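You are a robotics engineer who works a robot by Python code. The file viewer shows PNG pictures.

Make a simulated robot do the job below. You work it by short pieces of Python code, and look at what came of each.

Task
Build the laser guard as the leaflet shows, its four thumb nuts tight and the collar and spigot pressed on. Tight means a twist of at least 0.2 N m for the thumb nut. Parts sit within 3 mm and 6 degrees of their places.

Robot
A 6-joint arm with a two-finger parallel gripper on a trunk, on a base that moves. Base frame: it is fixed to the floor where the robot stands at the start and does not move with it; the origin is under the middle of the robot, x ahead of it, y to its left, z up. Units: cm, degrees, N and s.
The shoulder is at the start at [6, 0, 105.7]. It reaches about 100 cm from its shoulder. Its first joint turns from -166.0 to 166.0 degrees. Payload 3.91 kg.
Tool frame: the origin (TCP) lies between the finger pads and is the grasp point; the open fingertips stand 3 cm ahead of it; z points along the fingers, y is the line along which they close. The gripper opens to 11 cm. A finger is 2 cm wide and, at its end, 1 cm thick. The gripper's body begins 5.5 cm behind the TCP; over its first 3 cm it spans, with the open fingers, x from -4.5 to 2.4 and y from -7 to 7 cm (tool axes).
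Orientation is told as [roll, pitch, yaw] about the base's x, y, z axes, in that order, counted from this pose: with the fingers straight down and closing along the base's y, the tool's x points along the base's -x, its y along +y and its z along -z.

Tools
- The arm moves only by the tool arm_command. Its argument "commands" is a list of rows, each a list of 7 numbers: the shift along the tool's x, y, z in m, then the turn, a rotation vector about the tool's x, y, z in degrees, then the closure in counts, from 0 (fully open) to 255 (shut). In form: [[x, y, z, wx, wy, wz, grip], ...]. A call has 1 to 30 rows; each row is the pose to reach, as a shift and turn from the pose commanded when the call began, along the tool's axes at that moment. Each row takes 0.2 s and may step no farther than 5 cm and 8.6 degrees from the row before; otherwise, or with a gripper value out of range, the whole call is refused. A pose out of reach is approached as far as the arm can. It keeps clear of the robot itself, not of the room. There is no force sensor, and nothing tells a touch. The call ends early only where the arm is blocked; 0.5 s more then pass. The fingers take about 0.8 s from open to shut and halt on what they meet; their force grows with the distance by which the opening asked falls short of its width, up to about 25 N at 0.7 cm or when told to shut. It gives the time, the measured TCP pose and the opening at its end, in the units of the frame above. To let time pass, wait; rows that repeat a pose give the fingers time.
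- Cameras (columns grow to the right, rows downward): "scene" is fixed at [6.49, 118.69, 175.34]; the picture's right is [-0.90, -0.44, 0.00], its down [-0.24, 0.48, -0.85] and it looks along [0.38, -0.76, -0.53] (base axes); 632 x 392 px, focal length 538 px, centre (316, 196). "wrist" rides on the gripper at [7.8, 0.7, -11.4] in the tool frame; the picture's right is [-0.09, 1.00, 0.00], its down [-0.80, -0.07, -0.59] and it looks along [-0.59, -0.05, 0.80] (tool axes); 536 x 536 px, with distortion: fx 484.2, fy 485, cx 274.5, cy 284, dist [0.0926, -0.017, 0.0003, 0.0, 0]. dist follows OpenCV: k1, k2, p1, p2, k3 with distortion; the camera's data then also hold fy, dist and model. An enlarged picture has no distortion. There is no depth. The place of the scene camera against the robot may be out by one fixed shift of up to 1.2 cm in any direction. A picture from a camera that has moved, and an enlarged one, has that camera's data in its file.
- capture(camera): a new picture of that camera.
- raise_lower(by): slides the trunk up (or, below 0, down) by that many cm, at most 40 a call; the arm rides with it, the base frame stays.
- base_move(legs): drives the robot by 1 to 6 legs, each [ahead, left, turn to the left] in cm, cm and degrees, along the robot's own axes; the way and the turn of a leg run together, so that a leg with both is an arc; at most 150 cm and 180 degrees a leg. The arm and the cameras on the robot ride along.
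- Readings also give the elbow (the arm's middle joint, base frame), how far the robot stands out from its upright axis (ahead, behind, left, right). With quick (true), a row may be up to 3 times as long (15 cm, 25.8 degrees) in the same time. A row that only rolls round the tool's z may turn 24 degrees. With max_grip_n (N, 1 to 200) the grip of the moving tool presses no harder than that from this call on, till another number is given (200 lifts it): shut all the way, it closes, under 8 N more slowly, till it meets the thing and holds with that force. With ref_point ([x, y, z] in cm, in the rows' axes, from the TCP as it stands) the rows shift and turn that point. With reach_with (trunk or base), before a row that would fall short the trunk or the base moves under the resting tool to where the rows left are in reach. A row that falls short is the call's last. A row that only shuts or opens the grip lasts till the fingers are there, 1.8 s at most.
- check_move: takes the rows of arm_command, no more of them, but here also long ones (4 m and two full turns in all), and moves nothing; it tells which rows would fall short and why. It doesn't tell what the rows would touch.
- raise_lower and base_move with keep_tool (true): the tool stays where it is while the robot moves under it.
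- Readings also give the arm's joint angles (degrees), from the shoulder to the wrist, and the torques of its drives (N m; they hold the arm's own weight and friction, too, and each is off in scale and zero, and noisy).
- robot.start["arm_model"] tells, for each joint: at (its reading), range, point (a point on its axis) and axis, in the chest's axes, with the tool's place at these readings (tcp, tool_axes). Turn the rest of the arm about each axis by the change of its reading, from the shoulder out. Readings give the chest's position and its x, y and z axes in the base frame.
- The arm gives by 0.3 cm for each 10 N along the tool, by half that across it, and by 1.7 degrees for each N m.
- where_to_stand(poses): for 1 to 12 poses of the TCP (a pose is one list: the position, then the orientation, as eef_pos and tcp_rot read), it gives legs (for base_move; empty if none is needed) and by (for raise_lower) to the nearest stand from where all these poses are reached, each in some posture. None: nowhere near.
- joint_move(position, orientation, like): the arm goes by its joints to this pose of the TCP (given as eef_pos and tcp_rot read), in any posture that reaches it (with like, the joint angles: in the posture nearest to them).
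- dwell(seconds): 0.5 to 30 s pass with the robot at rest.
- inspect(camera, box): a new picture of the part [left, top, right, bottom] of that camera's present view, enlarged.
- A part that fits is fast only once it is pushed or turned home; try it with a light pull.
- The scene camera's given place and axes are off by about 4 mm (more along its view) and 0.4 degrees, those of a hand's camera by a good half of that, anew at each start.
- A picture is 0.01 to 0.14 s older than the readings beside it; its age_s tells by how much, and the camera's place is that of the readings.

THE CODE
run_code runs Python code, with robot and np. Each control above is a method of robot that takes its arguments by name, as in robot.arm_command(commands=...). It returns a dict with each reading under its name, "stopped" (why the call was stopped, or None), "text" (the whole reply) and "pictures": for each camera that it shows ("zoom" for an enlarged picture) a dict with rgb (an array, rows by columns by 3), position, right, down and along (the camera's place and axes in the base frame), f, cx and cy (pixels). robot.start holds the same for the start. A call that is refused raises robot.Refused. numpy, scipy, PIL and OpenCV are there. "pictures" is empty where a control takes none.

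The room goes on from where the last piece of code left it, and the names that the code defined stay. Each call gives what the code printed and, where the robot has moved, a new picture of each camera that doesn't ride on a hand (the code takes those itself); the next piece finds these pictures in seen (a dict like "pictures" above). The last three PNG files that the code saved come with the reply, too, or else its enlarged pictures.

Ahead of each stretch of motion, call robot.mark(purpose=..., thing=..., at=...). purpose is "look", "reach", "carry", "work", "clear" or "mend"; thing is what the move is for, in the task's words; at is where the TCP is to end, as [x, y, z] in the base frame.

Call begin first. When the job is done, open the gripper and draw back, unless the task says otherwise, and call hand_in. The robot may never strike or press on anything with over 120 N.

Request:
begin()

```text
The code runs in /workdir/runs/start0.
time: 0.0
eef_pos: [12.31, 32.32, 120.6]
tcp_rot: [0.0, 0.0, 0.0]
finger_gap: 11.0
joint angles: [-90.3, 2.2, 0.0, 92.0, 0.0, 85.8, 90.3]
joint torques: [-1.33, -3.6, 0.54, -7.65, -0.78, 0.05, 0.07]
elbow: [6.04, -3.16, 148.93]
trunk travel left (down, up): [-47.2, 6.8]
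robot x, y, heading: [-0.18, -0.11, 0.2]
stands out: [28.0, 28.0, 39.3, 28.0]
chest position: [-0.07, 0.13, 105.75]
chest axes: [[1.0, 0.0, 0.0004], [0.0, 1.0, -0.0006], [-0.0004, 0.0006, 1.0]]
at 0 s; pictures: scene
```

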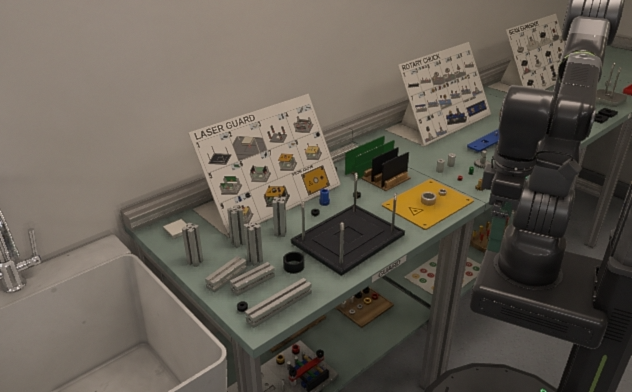

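```python
from PIL import Image
import json
print(robot.start.keys())
for k,v in robot.start.items():
    if k not in('pictures',): print(k, v)
p=robot.start['pictures']['scene']
print({k:v for k,v in p.items() if k!='rgb'})
def save(r,name,key='zoom'):
    Image.fromarray(r['pictures'][key]['rgb']).save(name)
r=robot.inspect(camera='scene',box=[185,90,345,235]); print(r['text']); save(r,'a.png')
r=robot.inspect(camera='scene',box=[160,180,330,335]); save(r,'b.png')
r=robot.inspect(camera='scene',box=[290,125,490,285]); save(r,'c.png')
```

```text
dict_keys(['stopped', 'text', 'time', 'eef_pos', 'tcp_rot', 'finger_gap', 'joint angles', 'joint torques', 'elbow', 'trunk travel left (down, up)', 'robot x, y, heading', 'stands out', 'chest position', 'chest axes', 'pictures', 'arm_model'])
stopped None
text time: 0.0
eef_pos: [12.31, 32.32, 120.6]
tcp_rot: [0.0, 0.0, 0.0]
finger_gap: 11.0
joint angles: [-90.3, 2.2, 0.0, 92.0, 0.0, 85.8, 90.3]
joint torques: [-1.33, -3.6, 0.54, -7.65, -0.78, 0.05, 0.07]
elbow: [6.04, -3.16, 148.93]
trunk travel left (down, up): [-47.2, 6.8]
robot x, y, heading: [-0.18, -0.11, 0.2]
stands out: [28.0, 28.0, 39.3, 28.0]
chest position: [-0.07, 0.13, 105.75]
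chest axes: [[1.0, 0.0, 0.0004], [0.0, 1.0, -0.0006], [-0.0004, 0.0006, 1.0]]
time 0.0
eef_pos [12.31, 32.32, 120.6]
tcp_rot [0.0, 0.0, 0.0]
finger_gap 11.0
joint angles [-90.3, 2.2, 0.0, 92.0, 0.0, 85.8, 90.3]
joint torques [-1.33, -3.6, 0.54, -7.65, -0.78, 0.05, 0.07]
elbow [6.04, -3.16, 148.93]
trunk travel left (down, up) [-47.2, 6.8]
robot x, y, heading [-0.18, -0.11, 0.2]
stands out [28.0, 28.0, 39.3, 28.0]
chest position [-0.07, 0.13, 105.75]
chest axes [[1.0, 0.0, 0.0004], [0.0, 1.0, -0.0006], [-0.0004, 0.0006, 1.0]]
arm_model {'at': [-90.29, 2.2, 0.0, 92.02, 0.0, 85.77, 90.27], 'range': [[-164.0, 164.0], [-84.0, 118.0], [0.0, 0.0], [2.0, 152.0], [-164.0, 164.0], [-115.0, 115.0], [-172.0, 172.0]], 'point': [[6.04, -0.06, -17.99], [6.05, -0.07, 0.01], [6.05, 0.42, 12.9], [6.08, -3.44, 43.17], [6.02, 7.68, 37.34], [12.41, 32.13, 35.55], [12.4, 32.14, 28.55]], 'axis': [[-0.0004, 0.0006, -1.0], [-1.0, -0.0051, 0.0004], [0.0, 0.0, 0.0], [-1.0, -0.0051, 0.0004], [-0.0051, 0.9973, -0.073], [-1.0, -0.0051, 0.0004], [-0.0004, 0.0007, -1.0]], 'slides': [False, False, False, False, False, False, False], 'tcp': [12.4, 32.15, 15.05], 'tool_axes': [[-1.0, -0.0003, 0.0004], [-0.0003, 1.0, 0.0007], [-0.0004, 0.0007, -1.0]]}
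{'position': array([  6.49, 118.69, 175.34]), 'right': array([-0.8957, -0.4447,  0.    ]), 'down': array([-0.2366,  0.4765, -0.8467]), 'along': array([ 0.3765, -0.7584, -0.532 ]), 'f': 538.5, 'cx': 316.0, 'cy': 196.0, 'age_s': 0.097}
2.70 times; it has an f, cx and cy of its own
at 0 s; pictures: a.png, b.png, c.png
```

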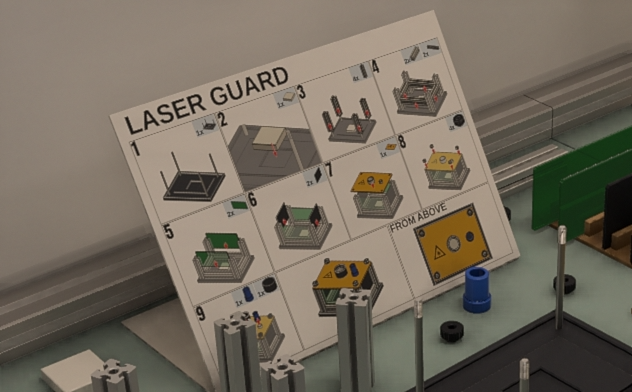

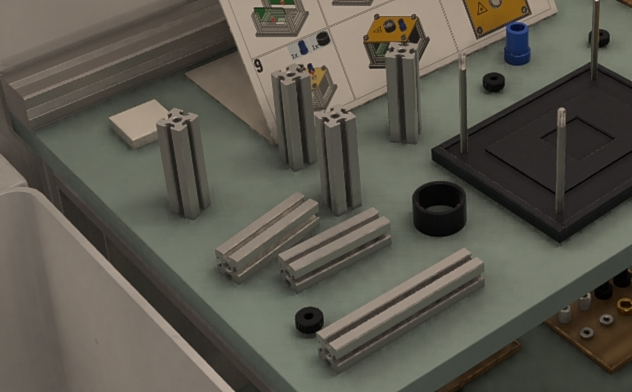

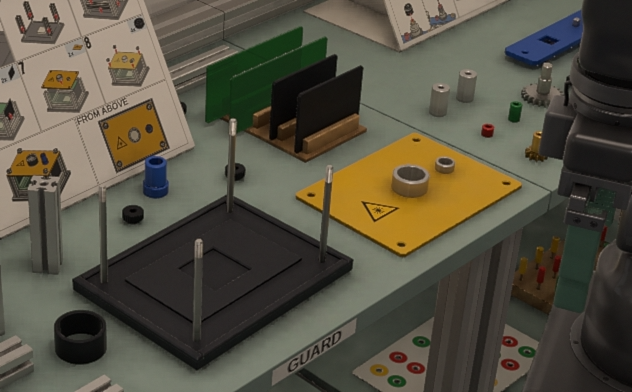

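```python
r=robot.inspect(camera='scene',box=[190,115,275,175]); print(r['text']); save(r,'a.png')
r=robot.inspect(camera='scene',box=[250,95,335,165]); save(r,'b.png')
r=robot.inspect(camera='scene',box=[205,160,295,230]); save(r,'c.png')
```

```text
6.53 times; it has an f, cx and cy of its own
at 0 s; pictures: a.png, b.png, c.png
```

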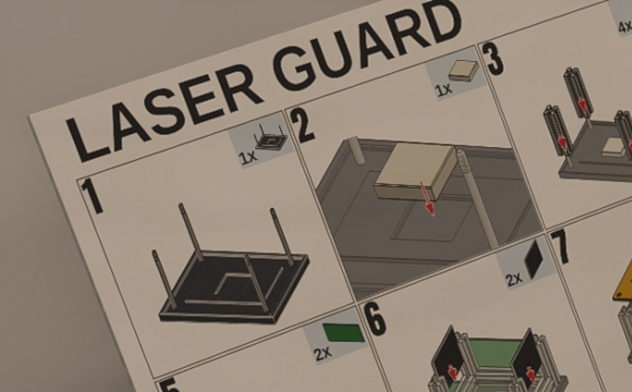

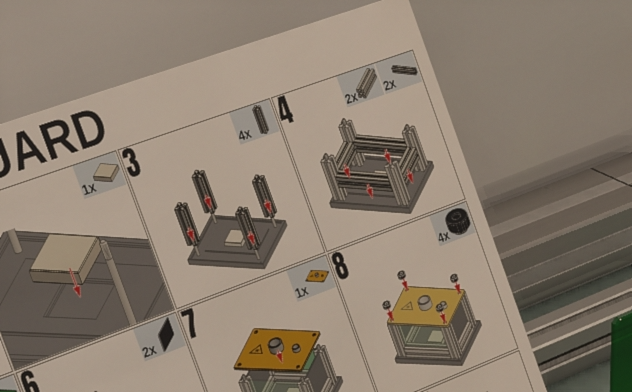

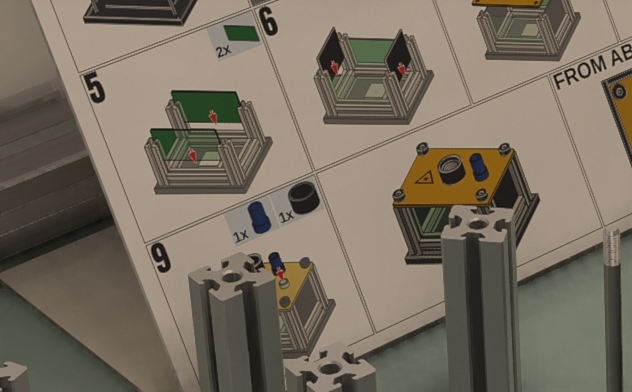

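```python
r=robot.inspect(camera='scene',box=[262,135,345,205]); print(r['text']); save(r,'a.png')
r=robot.inspect(camera='scene',box=[170,200,270,280]); save(r,'b.png')
r=robot.inspect(camera='scene',box=[200,245,320,335]); save(r,'c.png')
```

```text
5.60 times; it has an f, cx and cy of its own
at 0 s; pictures: a.png, b.png, c.png
```

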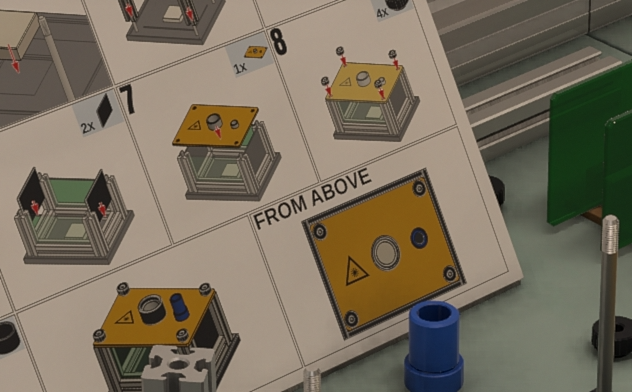

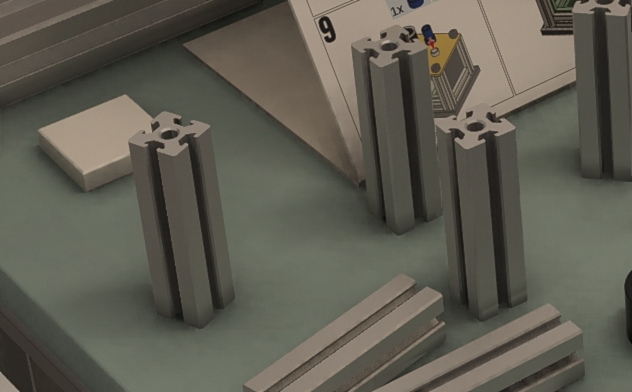

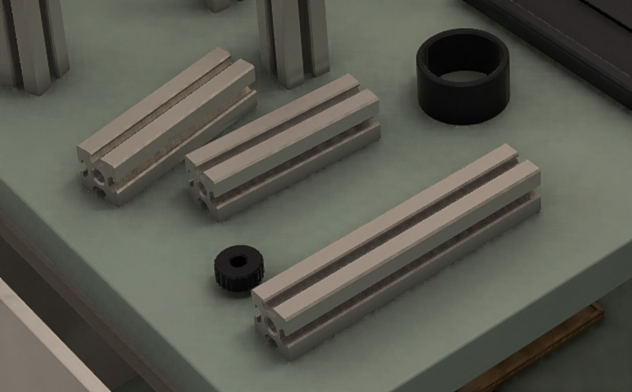

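```python
r=robot.inspect(camera='scene',box=[315,125,420,200]); print(r['text']); save(r,'a.png')
r=robot.inspect(camera='scene',box=[285,170,410,280]); save(r,'b.png')
r=robot.inspect(camera='scene',box=[375,170,480,240]); save(r,'c.png')
```

```text
5.23 times; it has an f, cx and cy of its own
at 0 s; pictures: a.png, b.png, c.png
```

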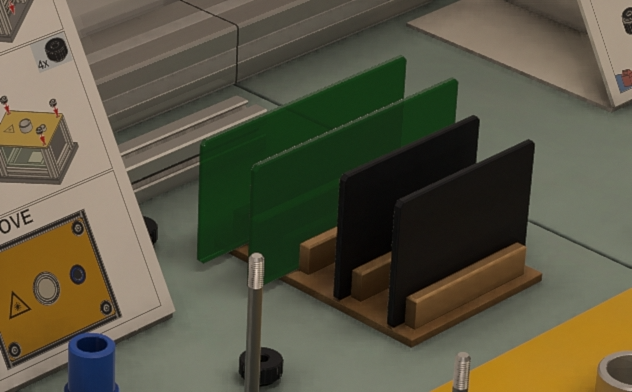

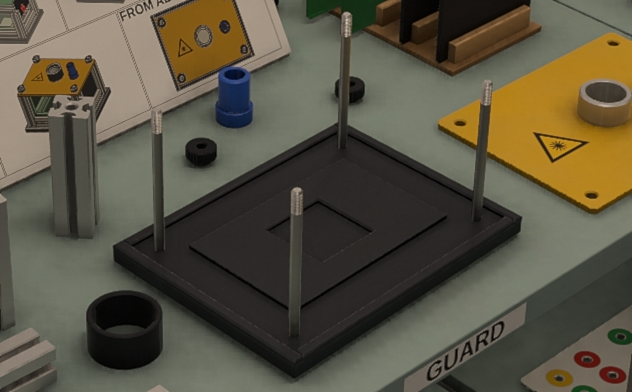

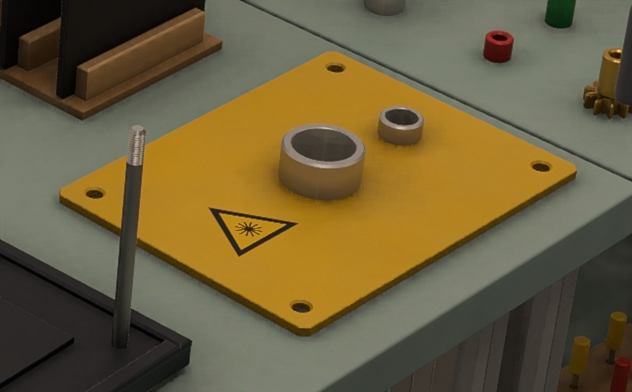

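```python
import cv2
from scipy.spatial.transform import Rotation as Rot
S=robot.start['pictures']['scene']
def ray(p,u,v):
    if p.get('dist') is not None:
        K=np.array([[p['f'],0,p['cx']],[0,p.get('fy',p['f']),p['cy']],[0,0,1.]])
        x,y=cv2.undistortPoints(np.array([[[u,v]]],float),K,np.array(p['dist'],float))[0,0]
    else:
        x=(u-p['cx'])/p['f']; y=(v-p['cy'])/p.get('fy',p['f'])
    d=np.array(p['along'])+x*np.array(p['right'])+y*np.array(p['down'])
    return np.array(p['position'],float), d/np.linalg.norm(d)
def onz(p,u,v,z):
    o,d=ray(p,u,v); return o+d*(z-o[2])/d[2]
pts=dict(bench_fl=(252,352),bench_fr=(487,200),bench_bl=(125,230),baseFL=(343,275),baseFR=(404,236),baseBL=(291,243),nut1=(242,307),nut2=(315,213),tile=(177,229))
for z in (75,80,85,90):
    print(z,{k:np.round(onz(S,*v,z),1)[:2].tolist() for k,v in pts.items()})
r=robot.capture(camera='wrist'); W=r['pictures']['wrist']; print({k:v for k,v in W.items() if k!='rgb'}); save(r,'a.png','wrist')
```

```text
75 {'bench_fl': [60.0, 45.4], 'bench_fr': [23.3, -48.3], 'bench_bl': [122.9, 20.9], 'baseFL': [51.9, 10.0], 'baseFR': [42.3, -15.5], 'baseBL': [72.3, 3.4], 'nut1': [70.5, 33.6], 'nut2': [73.1, -14.7], 'tile': [108.4, 13.1]}
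80 {'bench_fl': [57.3, 49.1], 'bench_fr': [22.5, -40.0], 'bench_bl': [117.1, 25.8], 'baseFL': [49.6, 15.4], 'baseFR': [40.6, -8.8], 'baseBL': [69.0, 9.1], 'nut1': [67.3, 37.9], 'nut2': [69.7, -8.0], 'tile': [103.4, 18.4]}
85 {'bench_fl': [54.7, 52.7], 'bench_fr': [21.6, -31.7], 'bench_bl': [111.3, 30.6], 'baseFL': [47.4, 20.8], 'baseFR': [38.8, -2.1], 'baseBL': [65.7, 14.9], 'nut1': [64.1, 42.1], 'nut2': [66.4, -1.4], 'tile': [98.3, 23.6]}
90 {'bench_fl': [52.0, 56.4], 'bench_fr': [20.8, -23.4], 'bench_bl': [105.5, 35.5], 'baseFL': [45.1, 26.3], 'baseFR': [37.0, 4.5], 'baseBL': [62.5, 20.6], 'nut1': [60.9, 46.3], 'nut2': [63.1, 5.3], 'tile': [93.2, 28.9]}
{'position': array([  4.57,  32.99, 132.17]), 'right': array([ 0.0887,  0.996 , -0.0018]), 'down': array([ 0.801 , -0.0703,  0.5945]), 'along': array([ 0.5921, -0.0542, -0.8041]), 'f': 484.2, 'cx': 274.5, 'cy': 284.0, 'fy': 485.0, 'dist': array([ 0.0926, -0.017 ,  0.0003,  0.    ,  0.    ]), 'model': 'radial', 'age_s': 0.093}
at 0 s; pictures: a.png
```

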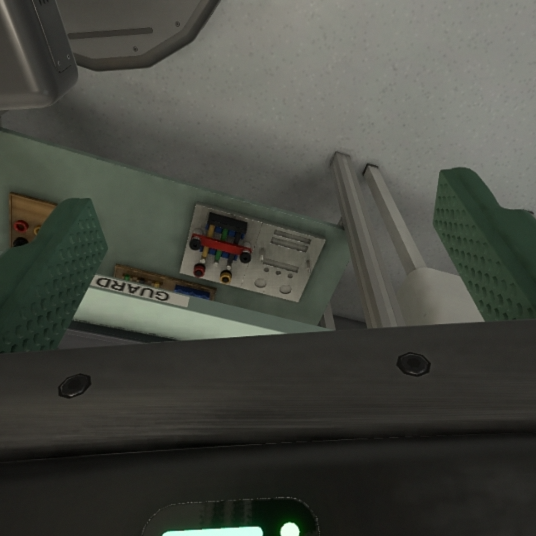

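```python
r1=robot.inspect(camera='wrist',box=[70,240,230,345]); save(r1,'a.png'); Z1=r1['pictures']['zoom']
r2=robot.inspect(camera='scene',box=[360,240,430,295]); save(r2,'b.png'); Z2=r2['pictures']['zoom']
print(Z1['rgb'].shape,Z2['rgb'].shape)
print({k:v for k,v in Z1.items() if k!='rgb'})
```

```text
(536, 536, 3) (392, 632, 3)
{'position': array([  4.57,  32.99, 132.17]), 'right': array([ 0.0887,  0.996 , -0.0018]), 'down': array([ 0.801 , -0.0703,  0.5945]), 'along': array([ 0.5921, -0.0542, -0.8041]), 'f': 1652.6, 'cx': 687.3, 'cy': 239.1, 'age_s': 0.093}
at 0 s; pictures: a.png, b.png
```

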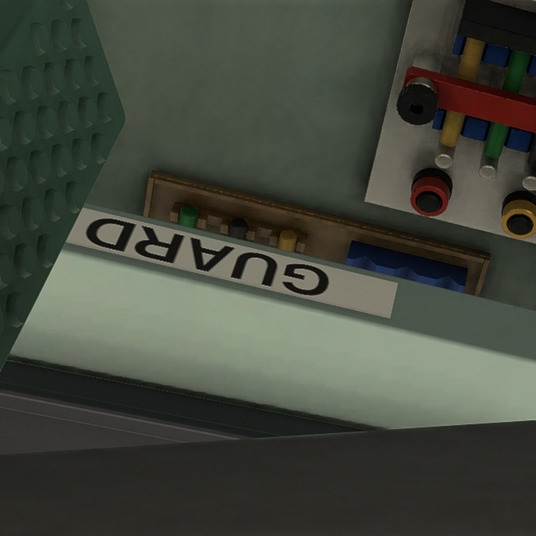

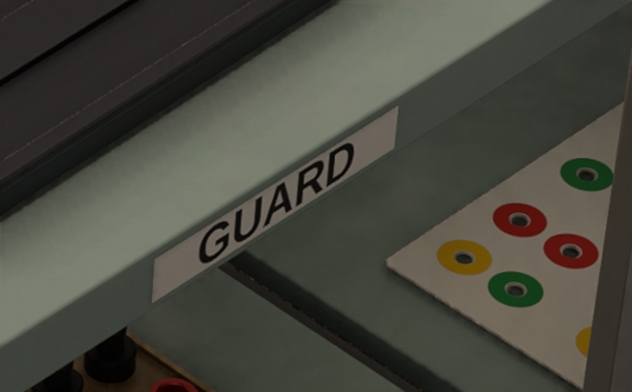

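```python
def tri(obs):
    A=np.zeros((3,3));b=np.zeros(3);rs=[]
    for p,u,v in obs:
        o,d=ray(p,u,v);M=np.eye(3)-np.outer(d,d);A+=M;b+=M@o;rs.append((o,M))
    X=np.linalg.solve(A,b);return X,[round(float(np.linalg.norm(M@(X-o))),3) for o,M in rs]
print(tri([(Z1,391,318),(Z2,155,259)]))
print(tri([(Z1,397,283),(Z2,152,303)]))
def proj(p,X):
    X=np.atleast_2d(np.array(X,float))-np.array(p['position'])
    c=np.stack([X@np.array(p['right']),X@np.array(p['down']),X@np.array(p['along'])],1)
    x=c[:,0]/c[:,2];y=c[:,1]/c[:,2]
    if p.get('dist') is not None:
        k1,k2,p1,p2,k3=p['dist'];r2=x*x+y*y;rad=1+k1*r2+k2*r2**2+k3*r2**3
        x,y=x*rad+2*p1*x*y+p2*(r2+2*x*x),y*rad+p1*(r2+2*y*y)+2*p2*x*y
    return np.stack([p['cx']+p['f']*x,p['cy']+p.get('fy',p['f'])*y],1)
```

```text
(array([40.20466367, 19.33080505, 86.59802029]), [0.401, 0.401])
(array([40.25073192, 19.23143404, 84.48436928]), [0.421, 0.421])
at 0 s; pictures: none, as the robot has not moved
```

```python
ZB=86.9
def topdown(p,z,x0,x1,y0,y1,s=10,ang=0,org=(0,0)):
    # picture: up = +x', left = +y'
    xs=np.arange(x1,x0,-1/s);ys=np.arange(y1,y0,-1/s)
    XX,YY=np.meshgrid(xs,ys,indexing='ij');c,sn=np.cos(np.radians(ang)),np.sin(np.radians(ang))
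    P=np.stack([org[0]+c*XX.ravel()-sn*YY.ravel(),org[1]+sn*XX.ravel()+c*YY.ravel(),np.full(XX.size,z)],1)
    uv=proj(p,P).astype(np.float32).reshape(XX.shape+(2,))
    return cv2.remap(p['rgb'],uv[...,0],uv[...,1],cv2.INTER_CUBIC)
ZA=robot.inspect(camera='scene',box=[115,120,505,362])['pictures']['zoom']
a=onz(S,252,352,ZB);b=onz(S,487,200,ZB);print(a,b,np.degrees(np.arctan2(*(a-b)[1::-1])))
im=topdown(ZA,ZB,20,120,-40,65,s=8)
for x in range(20,121,10):
    cv2.line(im,(0,int((120-x)*8)),(im.shape[1],int((120-x)*8)),(255,255,0),1);cv2.putText(im,str(x),(0,int((120-x)*8)),0,0.5,(255,255,0))
for y in range(-40,66,10):
    cv2.line(im,(int((65-y)*8),0),(int((65-y)*8),im.shape[0]),(255,255,0),1);cv2.putText(im,str(y),(int((65-y)*8),15),0,0.5,(255,255,0))
Image.fromarray(im).save('a.png')
```

```text
[53.64207068 54.11833174 86.9       ] [ 21.32845183 -28.53347726  86.9       ] 68.64644891382451
at 0 s; pictures: a.png
```

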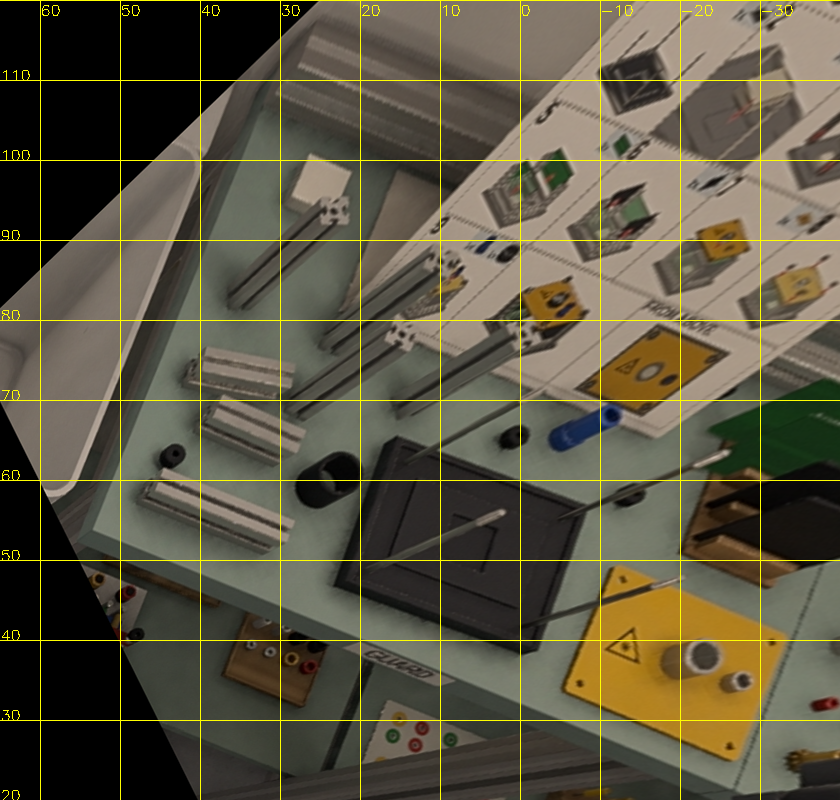

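```python
import time, pickle
from scipy.spatial.transform import Slerp
R0=np.diag([-1.,1,-1])
def RPY(r,p,y): return Rot.from_euler('xyz',[r,p,y],degrees=True).as_matrix()@R0
def toRPY(R): return Rot.from_matrix(R@R0.T).as_euler('xyz',degrees=True)
BA=-21.4
def B2W(u,v,z=None):
    c,s=np.cos(np.radians(BA)),np.sin(np.radians(BA));q=[c*u-s*v,s*u+c*v]
    return np.array(q if z is None else q+[z])
def W2B(p):
    c,s=np.cos(np.radians(BA)),np.sin(np.radians(BA));return np.array([c*p[0]+s*p[1],-s*p[0]+c*p[1]]+list(p[2:]))
for name,poses in dict(tile=[[96.5,25,90.2,0,0,-10],[96.5,25,110,0,0,-10],[51.5,7.5,92,0,0,-21]],
   rail=[[72,-35,91,0,0,-21],[72,-35,110,0,0,-21],[51.5,7.5,92,0,0,-21]]).items():
    print(name,robot.where_to_stand(poses=poses)['text'])
# leaflet corners
for nm,uv in dict(bl=(227,239),br=(341,187)).items(): print(nm,W2B(onz(S,*uv,ZB)))
r=robot.inspect(camera='scene',box=[320,130,385,180]); save(r,'a.png'); Za=r['pictures']['zoom']
r=robot.inspect(camera='scene',box=[115,180,240,270]); save(r,'b.png'); Zb=r['pictures']['zoom']
```

```text
tile legs: [[37.5, 22.5, 0.0]]
by: -10.0
rail legs: [[22.5, 7.5, 0.0]]
by: -10.0
bl [66.98591268 51.25731348 86.9       ]
br [65.66123015  8.85037683 86.9       ]
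at 0 s; pictures: scene, a.png, b.png
```

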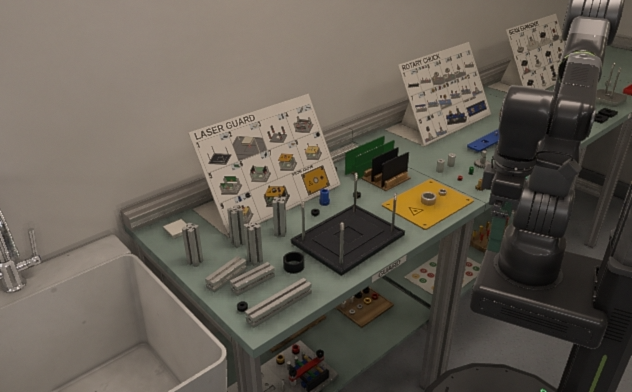

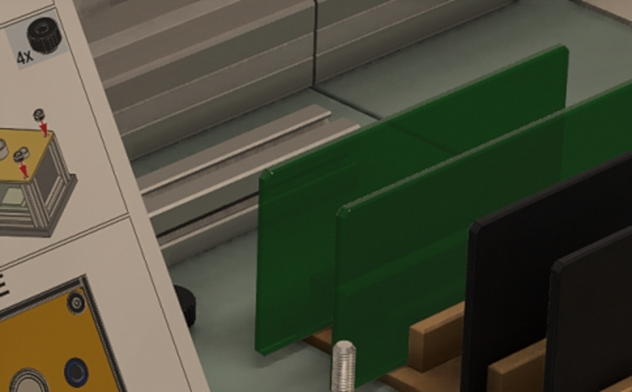

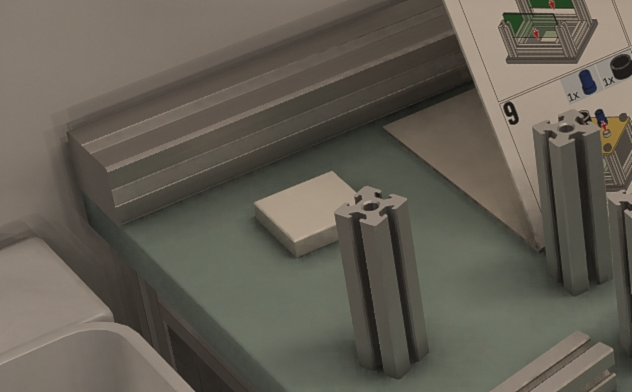

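```python
def onv(p,u,v,vv):
    o,d=ray(p,u,v);ob=W2B(o);db=W2B(d);return ob+db*(vv-ob[1])/db[1]
print('leaflet top',onv(S,190,131,51.3),onv(S,309,94,8.9))
print('foot corner',W2B(onz(Zb,384,128,ZB)))
print('tile',[np.round(W2B(onz(Zb,*q,ZB+1)),1) for q in [(254,204),(333,171),(295,243)]])
print('rail2',[np.round(W2B(onz(Za,*q,ZB+3)),1) for q in [(316,104),(359,127),(140,180),(148,213)]])
print('nut',W2B(onz(Za,178,297,ZB+1)))
print('trunking',W2B(onz(Zb,120,222,ZB)),W2B(onz(Zb,470,85,ZB)))
def vert_h(p,bot,top,z0):
    B=onz(p,*bot,z0);o,d=ray(p,*top);t=np.dot(B[:2]-o[:2],d[:2])/np.dot(d[:2],d[:2]);return W2B(B),(o+t*d)[2]
print('post',vert_h(Zb,(397,378),(377,223),ZB))
Zc=robot.inspect(camera='scene',box=[285,170,410,280])['pictures']['zoom']
for b,t in [((160,250),(157,112)),((294,335),(297,189)),((477,220),(488,81)),((343,148),(347,14))]:
    print('rod',vert_h(Zc,b,t,ZB+1.2))
Zd=robot.inspect(camera='scene',box=[315,125,420,200])['pictures']['zoom']
print('green',vert_h(Zd,(199,263),(201,143),ZB+.5),'black',vert_h(Zd,(392,326),(397,201),ZB+.5))
```

```text
leaflet top [ 79.56234277  51.3        114.9892852 ] [ 80.62272893   8.9        113.69319505]
foot corner [85.98690235 50.37980705 86.9       ]
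tile [array([82.5, 61.9, 87.9]), array([82.4, 56.3, 87.9]), array([77. , 62.1, 87.9])]
rail2 [array([ 80.8, -11.5,  89.9]), array([ 77.9, -11.3,  89.9]), array([80.7, -0.6, 89.9]), array([78.3,  1.3, 89.9])]
nut [74.63715939  2.9212098  87.9       ]
trunking [87.87273763 68.71434803 86.9       ] [86.68294772 43.02785252 86.9       ]
post (array([62.40843498, 63.81871337, 86.9       ]), np.float64(98.05009614780745))
rod (array([51.25890422, 37.0698399 , 88.1       ]), np.float64(100.49902862577134))
rod (array([37.27438607, 36.61679831, 88.1       ]), np.float64(100.76322933678615))
rod (array([37.70750449, 16.38284667, 88.1       ]), np.float64(100.72419065749645))
rod (array([51.66081663, 16.88294142, 88.1       ]), np.float64(100.69660213653192))
green (array([69.44375459,  3.27205704, 87.4       ]), np.float64(95.83142146933965)) black (array([5.62336905e+01, 1.80934730e-02, 8.74000000e+01]), np.float64(95.9509194939857))
at 0 s; pictures: 023_zoom.png, 024_zoom.png
```

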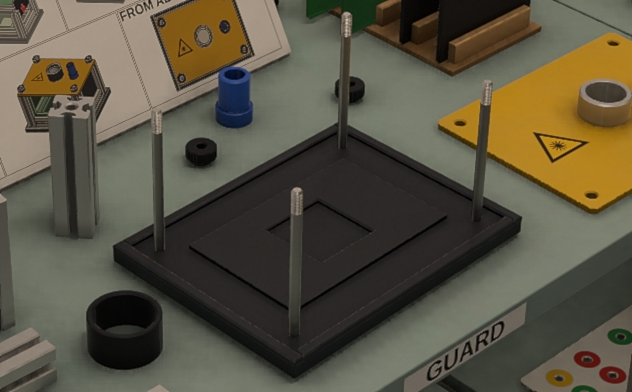

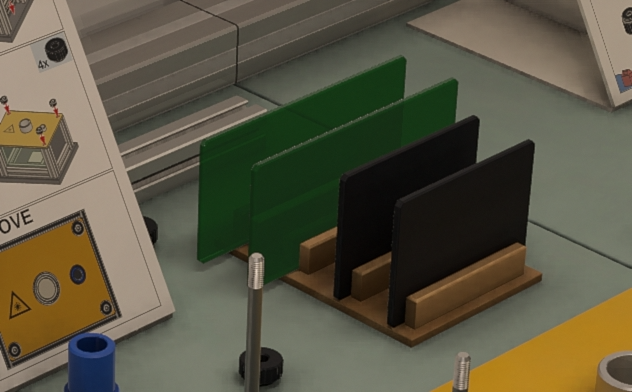

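```python
ST=dict(p=np.array(robot.start['eef_pos'],float),R=RPY(*robot.start['tcp_rot']),g=0,last=robot.start)
LOG=[]
def gcount(gap): return float(np.clip(255*(1-gap/11.0),0,255))
def rows_from(poses):
    p0,Rr=ST['p'],ST['R'];out=[]
    for p,R,g in poses:
        out.append([*((Rr.T@(p-p0))/100).tolist(),*Rot.from_matrix(Rr.T@R).as_rotvec(degrees=True).tolist(),int(round(g))])
    return out
def plan(wps,step=4.2,astep=7.5,blend=4.0,ease=True,minrows=1):
    """wps: list of (p,R,g) ; None keeps the previous. Rounded corners, eased ends."""
    P=[ST['p']];Rs=[ST['R']];G=[ST['g']]
    for p,R,g in wps:
        P.append(P[-1] if p is None else np.array(p,float));Rs.append(Rs[-1] if R is None else R);G.append(G[-1] if g is None else g)
    P=np.array(P);n=len(P);sl=Slerp(np.arange(n),Rot.from_matrix(Rs))
    L=np.linalg.norm(np.diff(P,axis=0),axis=1)
    t=np.linspace(0,n-1,400*(n-1)+1);pp=np.stack([np.interp(t,np.arange(n),P[:,k]) for k in range(3)],1)
    for i in range(1,n-1):
        if min(L[i-1],L[i])<1e-3 or blend<=0: continue
        b=min(blend,0.45*L[i-1],0.45*L[i]);ta=i-b/L[i-1];tb=i+b/L[i]
        A=P[i]+(P[i-1]-P[i])*b/L[i-1];B=P[i]+(P[i+1]-P[i])*b/L[i]
        m=(t>=ta)&(t<=tb);s=np.where(t[m]<i,0.5*(t[m]-ta)/(i-ta),0.5+0.5*(t[m]-i)/(tb-i))[:,None]
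        pp[m]=(1-s)**2*A+2*s*(1-s)*P[i]+s*s*B
    rr=sl(t);da=np.degrees((rr[:-1].inv()*rr[1:]).magnitude());dp=np.linalg.norm(np.diff(pp,axis=0),axis=1)
    c=np.r_[0,np.cumsum(np.maximum(np.maximum(dp/step,da/astep),1e-9))];T=c[-1]
    if ease and T>1.5:
        N=max(int(np.ceil(T+1.3)),minrows);w=np.ones(N);w[0]=0.55;w[-1]=0.35
        if N>3: w[-2]=0.8
    else:
        N=max(int(np.ceil(T)),minrows,1);w=np.ones(N)
    cs=np.cumsum(w)/w.sum()*T;ts=np.interp(cs,c,t);ts[-1]=n-1
    return [(np.array([np.interp(x,t,pp[:,k]) for k in range(3)]),sl(x).as_matrix(),np.interp(x,np.arange(n),G)) for x in ts]
def meas(r=None):
    r=r or ST['last'];return np.array(r['eef_pos'],float),RPY(*r['tcp_rot'])
def report(r):
    p,R=meas(r)
    print('t',r['time'],'B',np.round(W2B(p),2),'rpy',r['tcp_rot'],'gap',r['finger_gap'],'| meas-cmd',np.round(W2B(p-ST['p']),2),np.round(W2B(Rot.from_matrix(R@ST['R'].T).as_rotvec(degrees=True)),2),'stopped',r['stopped'])
    print('   q',r['joint angles'],'tq',r['joint torques'])
def send(poses,quiet=False,**kw):
    for i in range(0,len(poses),30):
        ch=poses[i:i+30];r=robot.arm_command(commands=rows_from(ch),**kw)
        ST['p'],ST['R'],ST['g']=ch[-1];ST['last']=r
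        LOG.append(dict(p=ST['p'].copy(),R=ST['R'].copy(),g=ST['g'],r={k:v for k,v in r.items() if k!='pictures'}))
        if r['stopped']:
            print('STOPPED',r['text']);report(r);ST['p'],ST['R']=meas(r);raise RuntimeError('stopped')
    if not quiet: report(r)
    return r
def move(wps,kw={},quiet=False,**k): return send(plan(wps,**k),quiet=quiet,**kw)
def check(wps,**k):
    ps=plan(wps,**k)
    if len(ps)>30: ps=[ps[i] for i in np.linspace(0,len(ps)-1,30).round().astype(int)]
    print(robot.check_move(commands=rows_from(ps))['text'])
def Y(a,roll=0,pitch=0): return RPY(roll,pitch,BA+a)
V={}
def zoom(box,cam='wrist'): return robot.inspect(camera=cam,box=[int(b) for b in box])['pictures']['zoom']
def shot(name,mosaic=True,k=4):
    """wrist picture; with a mosaic of enlarged tiles joined to one undistorted k-times picture"""
    r=robot.capture(camera='wrist');w=r['pictures']['wrist'];v=dict(raw=w,read={a:b for a,b in ST['last'].items() if a!='pictures'},cmd=(ST['p'].copy(),ST['R'].copy()))
    if mosaic:
        f=484.6*k;cx=274.5*k;cy=284*k;Wd=536*k;H=360*k;big=np.zeros((H,Wd,3),np.uint8);best=np.full((H,Wd),-1.,np.float32);sz=536//k
        xs=np.linspace(0,536-sz,int(np.ceil(536/(sz-8)))).astype(int);ys=np.linspace(0,360-sz,int(np.ceil(360/(sz-8)))).astype(int)
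        for y in ys:
            for x in xs:
                z=zoom([x,y,x+sz,y+sz]);s=f/z['f'];M=np.array([[s,0,cx-s*z['cx']],[0,s,cy-s*z['cy']]])
                M[:,2]+=(s-1)*0.5*PIXOFF
                h,wd=z['rgb'].shape[:2];wt=np.minimum(np.minimum(np.arange(h),h-1-np.arange(h))[:,None],np.minimum(np.arange(wd),wd-1-np.arange(wd))[None]).astype(np.float32)
                im=cv2.warpAffine(z['rgb'],M,(Wd,H),flags=cv2.INTER_CUBIC);ww=cv2.warpAffine(wt,M,(Wd,H),borderValue=-2)
                m=ww>best;big[m]=im[m];best[m]=ww[m]
        v['big']=dict(rgb=big,position=w['position'],right=w['right'],down=w['down'],along=w['along'],f=f,cx=cx,cy=cy)
    V[name]=v;pickle.dump(v,open(f'v_{name}.pkl','wb'));return v
PIXOFF=1
tgt=B2W(39,24,118)
robot.mark(purpose='reach',thing='white tile (passing over the base plate)',at=tgt.tolist())
check([(tgt,Y(0),gcount(8))])
r=move([(tgt,Y(0),0)])
print(r['text'])
t0=time.time();v=shot('plate1');print(time.time()-t0)
Image.fromarray(v['raw']['rgb']).save('a.png');Image.fromarray(v['big']['rgb']).resize((1072,720)).save('b.png')
```

```text
every row is in reach
t 3.0 B [ 39.18  24.12 118.13] rpy [0.1, 0.1, -21.6] gap 11.0 | meas-cmd [0.18 0.12 0.13] [ 0.1  0.1 -0.2] stopped None
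   q [-21.0, 12.6, 0.0, 85.5, 0.1, 81.8, 42.5] tq [-1.54, -7.05, 0.48, -6.83, -0.86, 0.0, 0.1]
time: 3.0
eef_pos: [45.28, 8.16, 118.13]
tcp_rot: [0.1, 0.1, -21.6]
finger_gap: 11.0
joint angles: [-21.0, 12.6, 0.0, 85.5, 0.1, 81.8, 42.5]
joint torques: [-1.54, -7.05, 0.48, -6.83, -0.86, 0.0, 0.1]
elbow: [9.98, 1.58, 148.78]
joints allow a turn about the tool's z of: [130.0, -210.0]
trunk travel left (down, up): [-47.2, 6.8]
robot x, y, heading: [-0.18, -0.11, 0.2]
stands out: [50.0, 28.0, 28.0, 28.0]
chest position: [-0.01, 0.04, 105.69]
chest axes: [[1.0, 0.0, -0.0005], [0.0, 1.0, -0.0003], [0.0005, 0.0003, 1.0]]
9.36711311340332
at 3 s; pictures: scene, a.png, b.png
```

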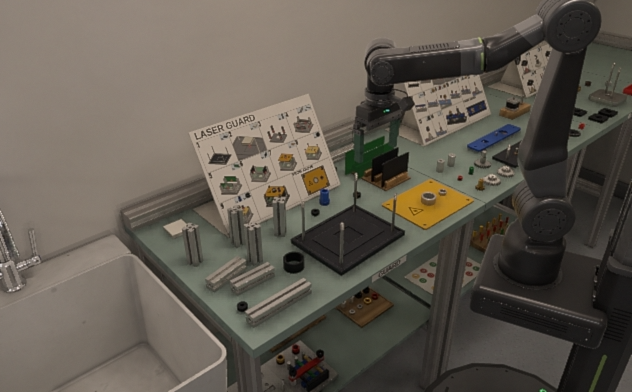

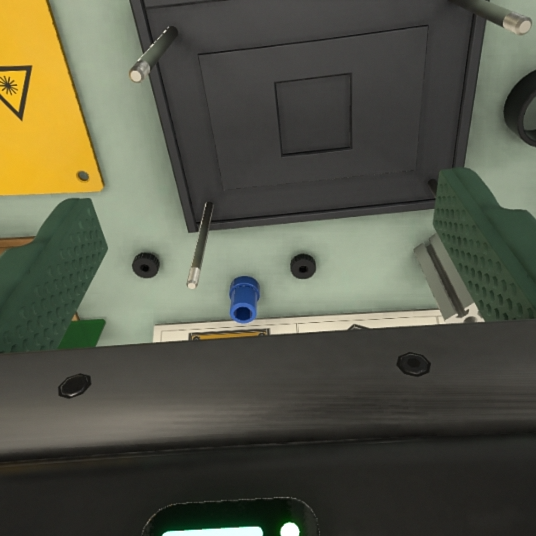

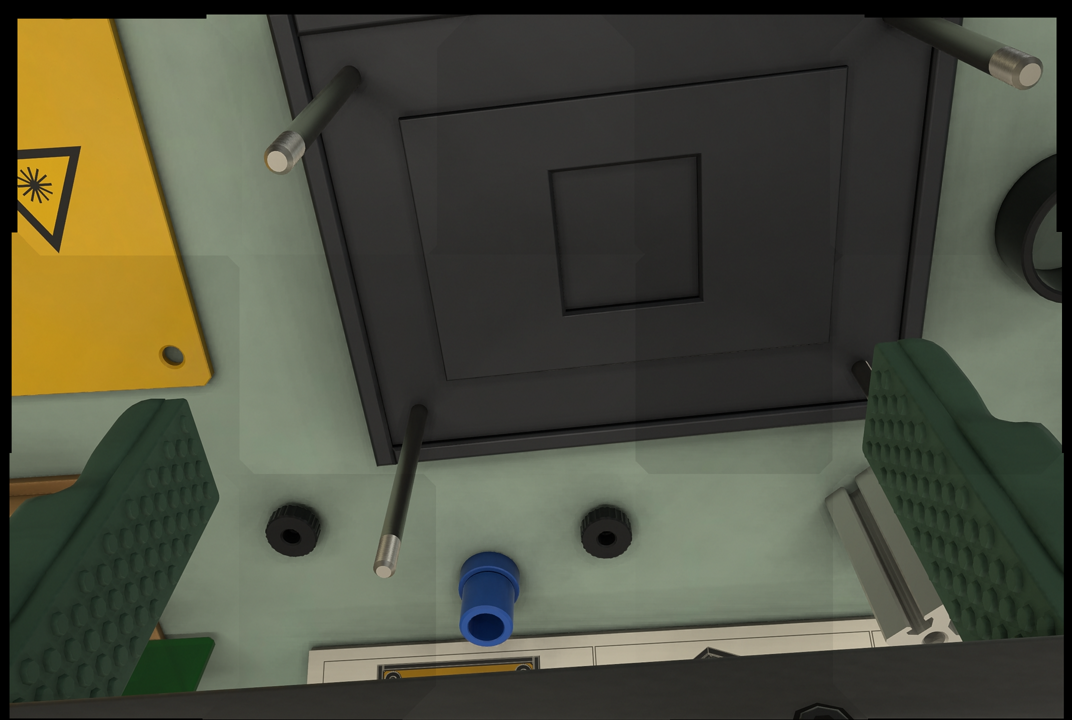

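```python
AM=robot.start['arm_model']
def fk(q,chest_p=None,chest_ax=None):
    R=np.eye(3);t=np.zeros(3)
    for i in range(7):
        ax=np.array(AM['axis'][i]);n=np.linalg.norm(ax)
        if n<0.5: continue
        Ri=Rot.from_rotvec(ax/n*np.radians(q[i]-AM['at'][i])).as_matrix();pt=np.array(AM['point'][i])
        t=R@(pt-Ri@pt)+t;R=R@Ri
    p=R@np.array(AM['tcp'])+t;Rt=R@np.array(AM['tool_axes']).T
    if chest_p is not None:
        C=np.array(chest_ax).T;return C@p+np.array(chest_p),C@Rt
    return p,Rt
def camtool(w,r):
    p,R=meas(r);return np.round(R.T@(np.array(w['position'])-p),3),np.round(R.T@np.array([w['right'],w['down'],w['along']]).T,4).T.tolist()
print(camtool(W,robot.start));print(camtool(v['raw'],v['read']))
for r_ in (robot.start,v['read']):
    p,R=fk(r_['joint angles'],r_['chest position'],r_['chest axes']);print(p,toRPY(R),r_['eef_pos'],r_['tcp_rot'])
r=robot.capture(camera='wrist');print(r['text']);print({k:x for k,x in r['pictures']['wrist'].items() if k!='rgb'});print({k:x for k,x in v['raw'].items() if k!='rgb'})
Zh=zoom([325,30,445,180],'scene');Image.fromarray(Zh['rgb']).save('a.png')
```

```text
(array([  7.74,   0.67, -11.57]), [[-0.0887, 0.996, 0.0018], [-0.801, -0.0703, -0.5945], [-0.5921, -0.0542, 0.8041]])
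(array([  7.8  ,   0.629, -11.445]), [[-0.0863, 0.9963, -0.0009], [-0.8015, -0.0698, -0.5939], [-0.5917, -0.0505, 0.8045]])
[ 12.31835988  32.28922077 120.79807267] [-4.27372113e-03 -4.59375001e-05 -2.81009170e-03] [12.31, 32.32, 120.6] [0.0, 0.0, 0.0]
[ 45.2254627    8.07167124 118.18390406] [  0.13471157   0.05058889 -21.51700244] [45.28, 8.16, 118.13] [0.1, 0.1, -21.6]
taken
{'position': array([ 38.27,  11.59, 129.59]), 'right': array([0.447 , 0.8946, 0.0025]), 'down': array([ 0.7201, -0.3613,  0.5924]), 'along': array([ 0.5308, -0.263 , -0.8056]), 'f': 484.2, 'cx': 274.5, 'cy': 284.0, 'fy': 485.0, 'dist': array([ 0.0926, -0.017 ,  0.0003,  0.    ,  0.    ]), 'model': 'radial', 'age_s': 0.097}
{'position': array([ 38.27,  11.59, 129.59]), 'right': array([0.447 , 0.8946, 0.0025]), 'down': array([ 0.7201, -0.3613,  0.5924]), 'along': array([ 0.5308, -0.263 , -0.8056]), 'f': 484.2, 'cx': 274.5, 'cy': 284.0, 'fy': 485.0, 'dist': array([ 0.0926, -0.017 ,  0.0003,  0.    ,  0.    ]), 'model': 'radial', 'age_s': 0.097}
at 3 s; pictures: a.png
```

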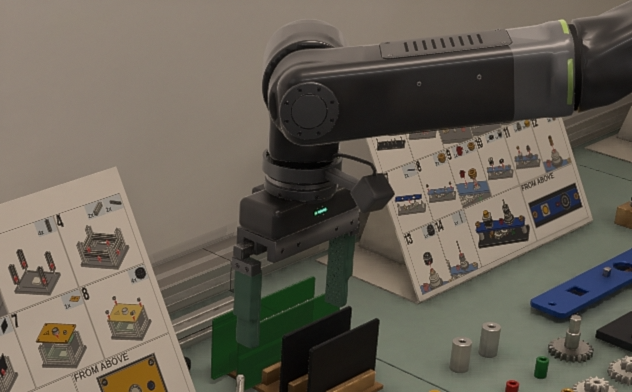

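```python
def basemove(du,dv,**kw):
    x,y,h=ST['last']['robot x, y, heading'];d=B2W(du,dv);c,s=np.cos(np.radians(h)),np.sin(np.radians(h))
    r=robot.base_move(legs=[[c*d[0]+s*d[1],-s*d[0]+c*d[1],0]],**kw);ST['last']=r;ST['p'],ST['R']=meas(r);print(r['text']);print('base at',W2B(r['robot x, y, heading'][:2]));return r
robot.mark(purpose='reach',thing='white tile',at=B2W(39,68,118).tolist())
r=basemove(-0.2,44)
v=shot('left1')
Image.fromarray(v['big']['rgb']).resize((1072,720)).save('b.png')
print(camtool(v['raw'],v['read']))
```

```text
time: 5.8
eef_pos: [61.43, 48.98, 118.18]
tcp_rot: [0.1, 0.0, -21.9]
finger_gap: 11.0
joint angles: [-21.0, 12.6, 0.0, 85.5, 0.1, 81.8, 42.5]
joint torques: [-1.39, -6.37, 0.6, -7.24, -0.79, -0.03, 0.08]
elbow: [26.57, 43.09, 148.76]
trunk travel left (down, up): [-47.2, 6.8]
robot x, y, heading: [16.06, 41.22, -0.5]
stands out: [49.9, 28.0, 28.0, 28.0]
chest position: [16.19, 41.26, 105.62]
chest axes: [[1.0, -0.0071, -0.0003], [0.0071, 1.0, 0.0001], [0.0003, -0.0001, 1.0]]
base at [-0.08746465 44.23804189]
(array([  7.791,   0.822, -11.379]), [[-0.0874, 0.9962, 0.0005], [-0.8015, -0.0701, -0.5939], [-0.5917, -0.0523, 0.8045]])
at 6 s; pictures: scene, b.png
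```

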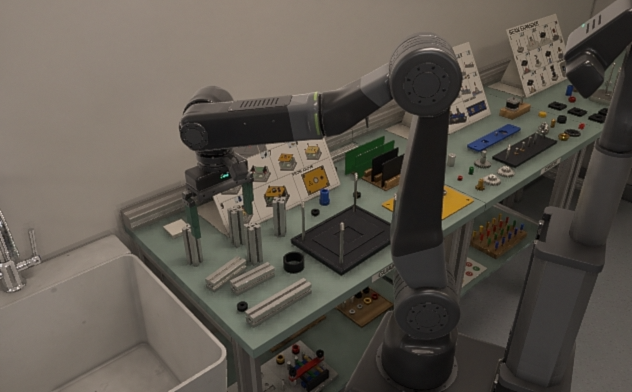

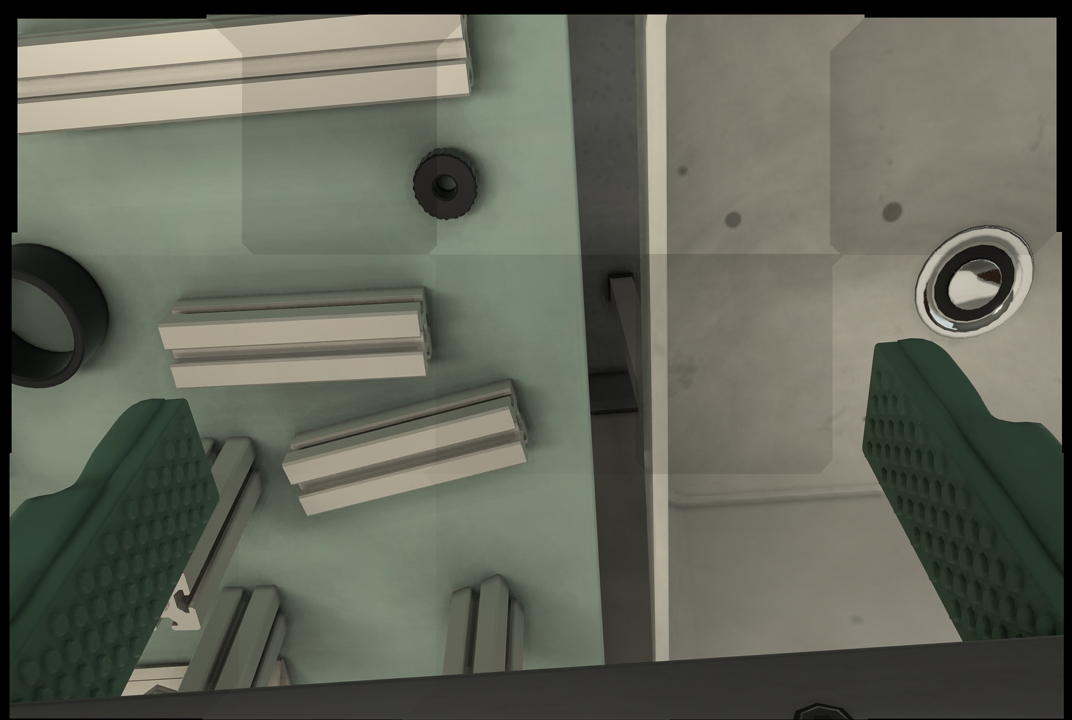

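```python
print(V['plate1']['raw']['position'],V['left1']['raw']['position'],V['plate1']['raw']['along'],V['left1']['raw']['along'],V['plate1']['raw']['right'],V['left1']['raw']['right'])
def show(v,name='b.png'): Image.fromarray(v['big']['rgb']).resize((1072,720),Image.LANCZOS).save(name)
robot.mark(purpose='reach',thing='white tile',at=B2W(79.7,59.2,90.2).tolist())
w1=[(B2W(60,65,113),Y(-55),gcount(10))];w2=[(B2W(79.3,60.5,101),Y(-90),gcount(8.5))]
check(w1+w2)
move(w1);v=shot('t1');show(v,'a.png');print(camtool(v['raw'],v['read']))
```

```text
[ 38.27  11.59 129.59] [ 54.5   52.63 129.56] [ 0.5308 -0.263  -0.8056] [ 0.53   -0.2679 -0.8046] [0.447  0.8946 0.0025] [0.4527 0.8917 0.0012]
every row is in reach
t 8.1 B [ 59.99  65.25 112.98] rpy [-0.3, -0.1, -76.3] gap 10.12 | meas-cmd [-0.01  0.25 -0.02] [-0.25  0.19  0.1 ] stopped None
   q [-4.4, 36.9, 0.0, 60.3, -0.2, 82.9, 80.5] tq [-0.95, -13.34, 0.62, -7.67, -0.84, 0.04, 0.02]
(array([  7.653,   0.555, -11.356]), [[-0.09, 0.996, 0.001], [-0.8006, -0.0717, -0.5949], [-0.5924, -0.0545, 0.8038]])
at 8 s; pictures: scene, a.png
```

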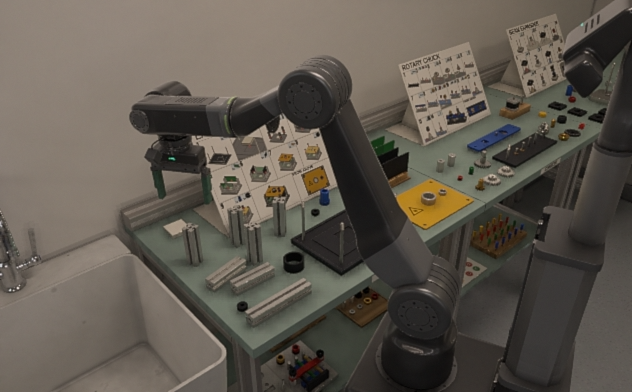

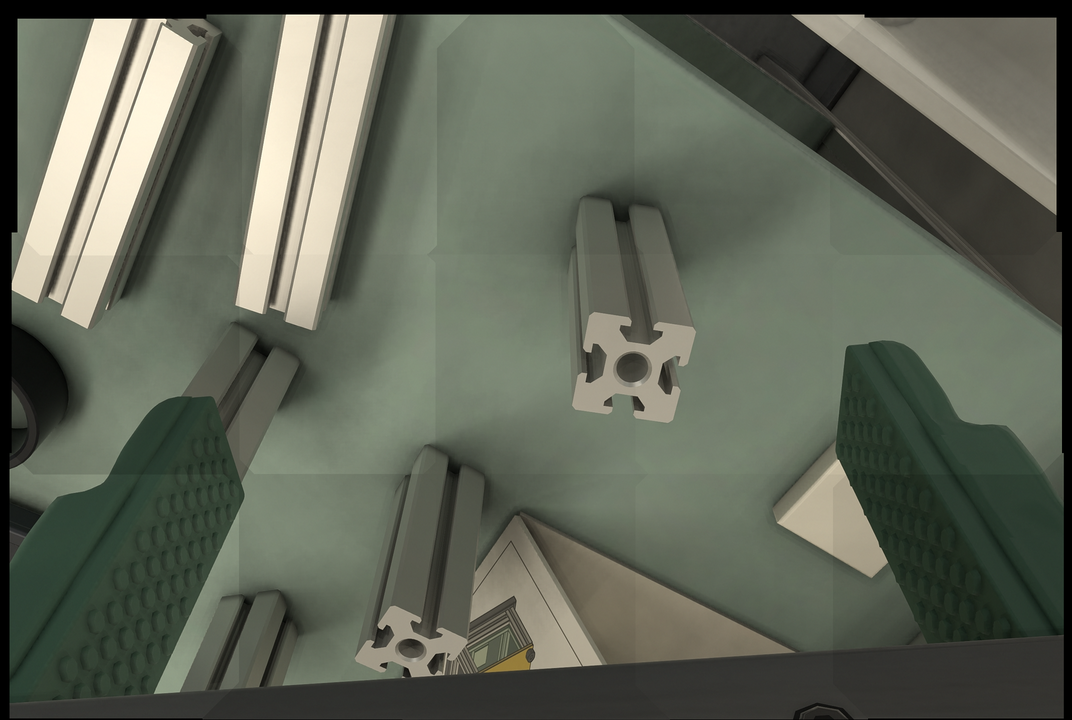

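```python
move([(B2W(74,63,107),Y(-90),gcount(9)),(B2W(79.3,60.5,101),Y(-90),gcount(8.5))]);v=shot('t2');show(v,'a.png');print(camtool(v['raw'],v['read']))
Zh=zoom([110,90,290,270],'scene');Image.fromarray(Zh['rgb']).save('b.png')
```

```text
t 10.7 B [ 79.2   60.54 101.16] rpy [-0.3, -0.1, -111.3] gap 8.61 | meas-cmd [-0.1   0.04  0.16] [-0.1  0.3  0.1] stopped None
   q [5.2, 68.9, 0.0, 19.5, 0.0, 91.8, 105.8] tq [-1.0, -20.19, 0.33, -7.64, -0.75, 0.07, 0.06]
(array([  7.749,   0.733, -11.288]), [[-0.0909, 0.9959, 0.0024], [-0.8006, -0.0717, -0.5948], [-0.5923, -0.0562, 0.8037]])
at 11 s; pictures: scene, a.png, b.png
```

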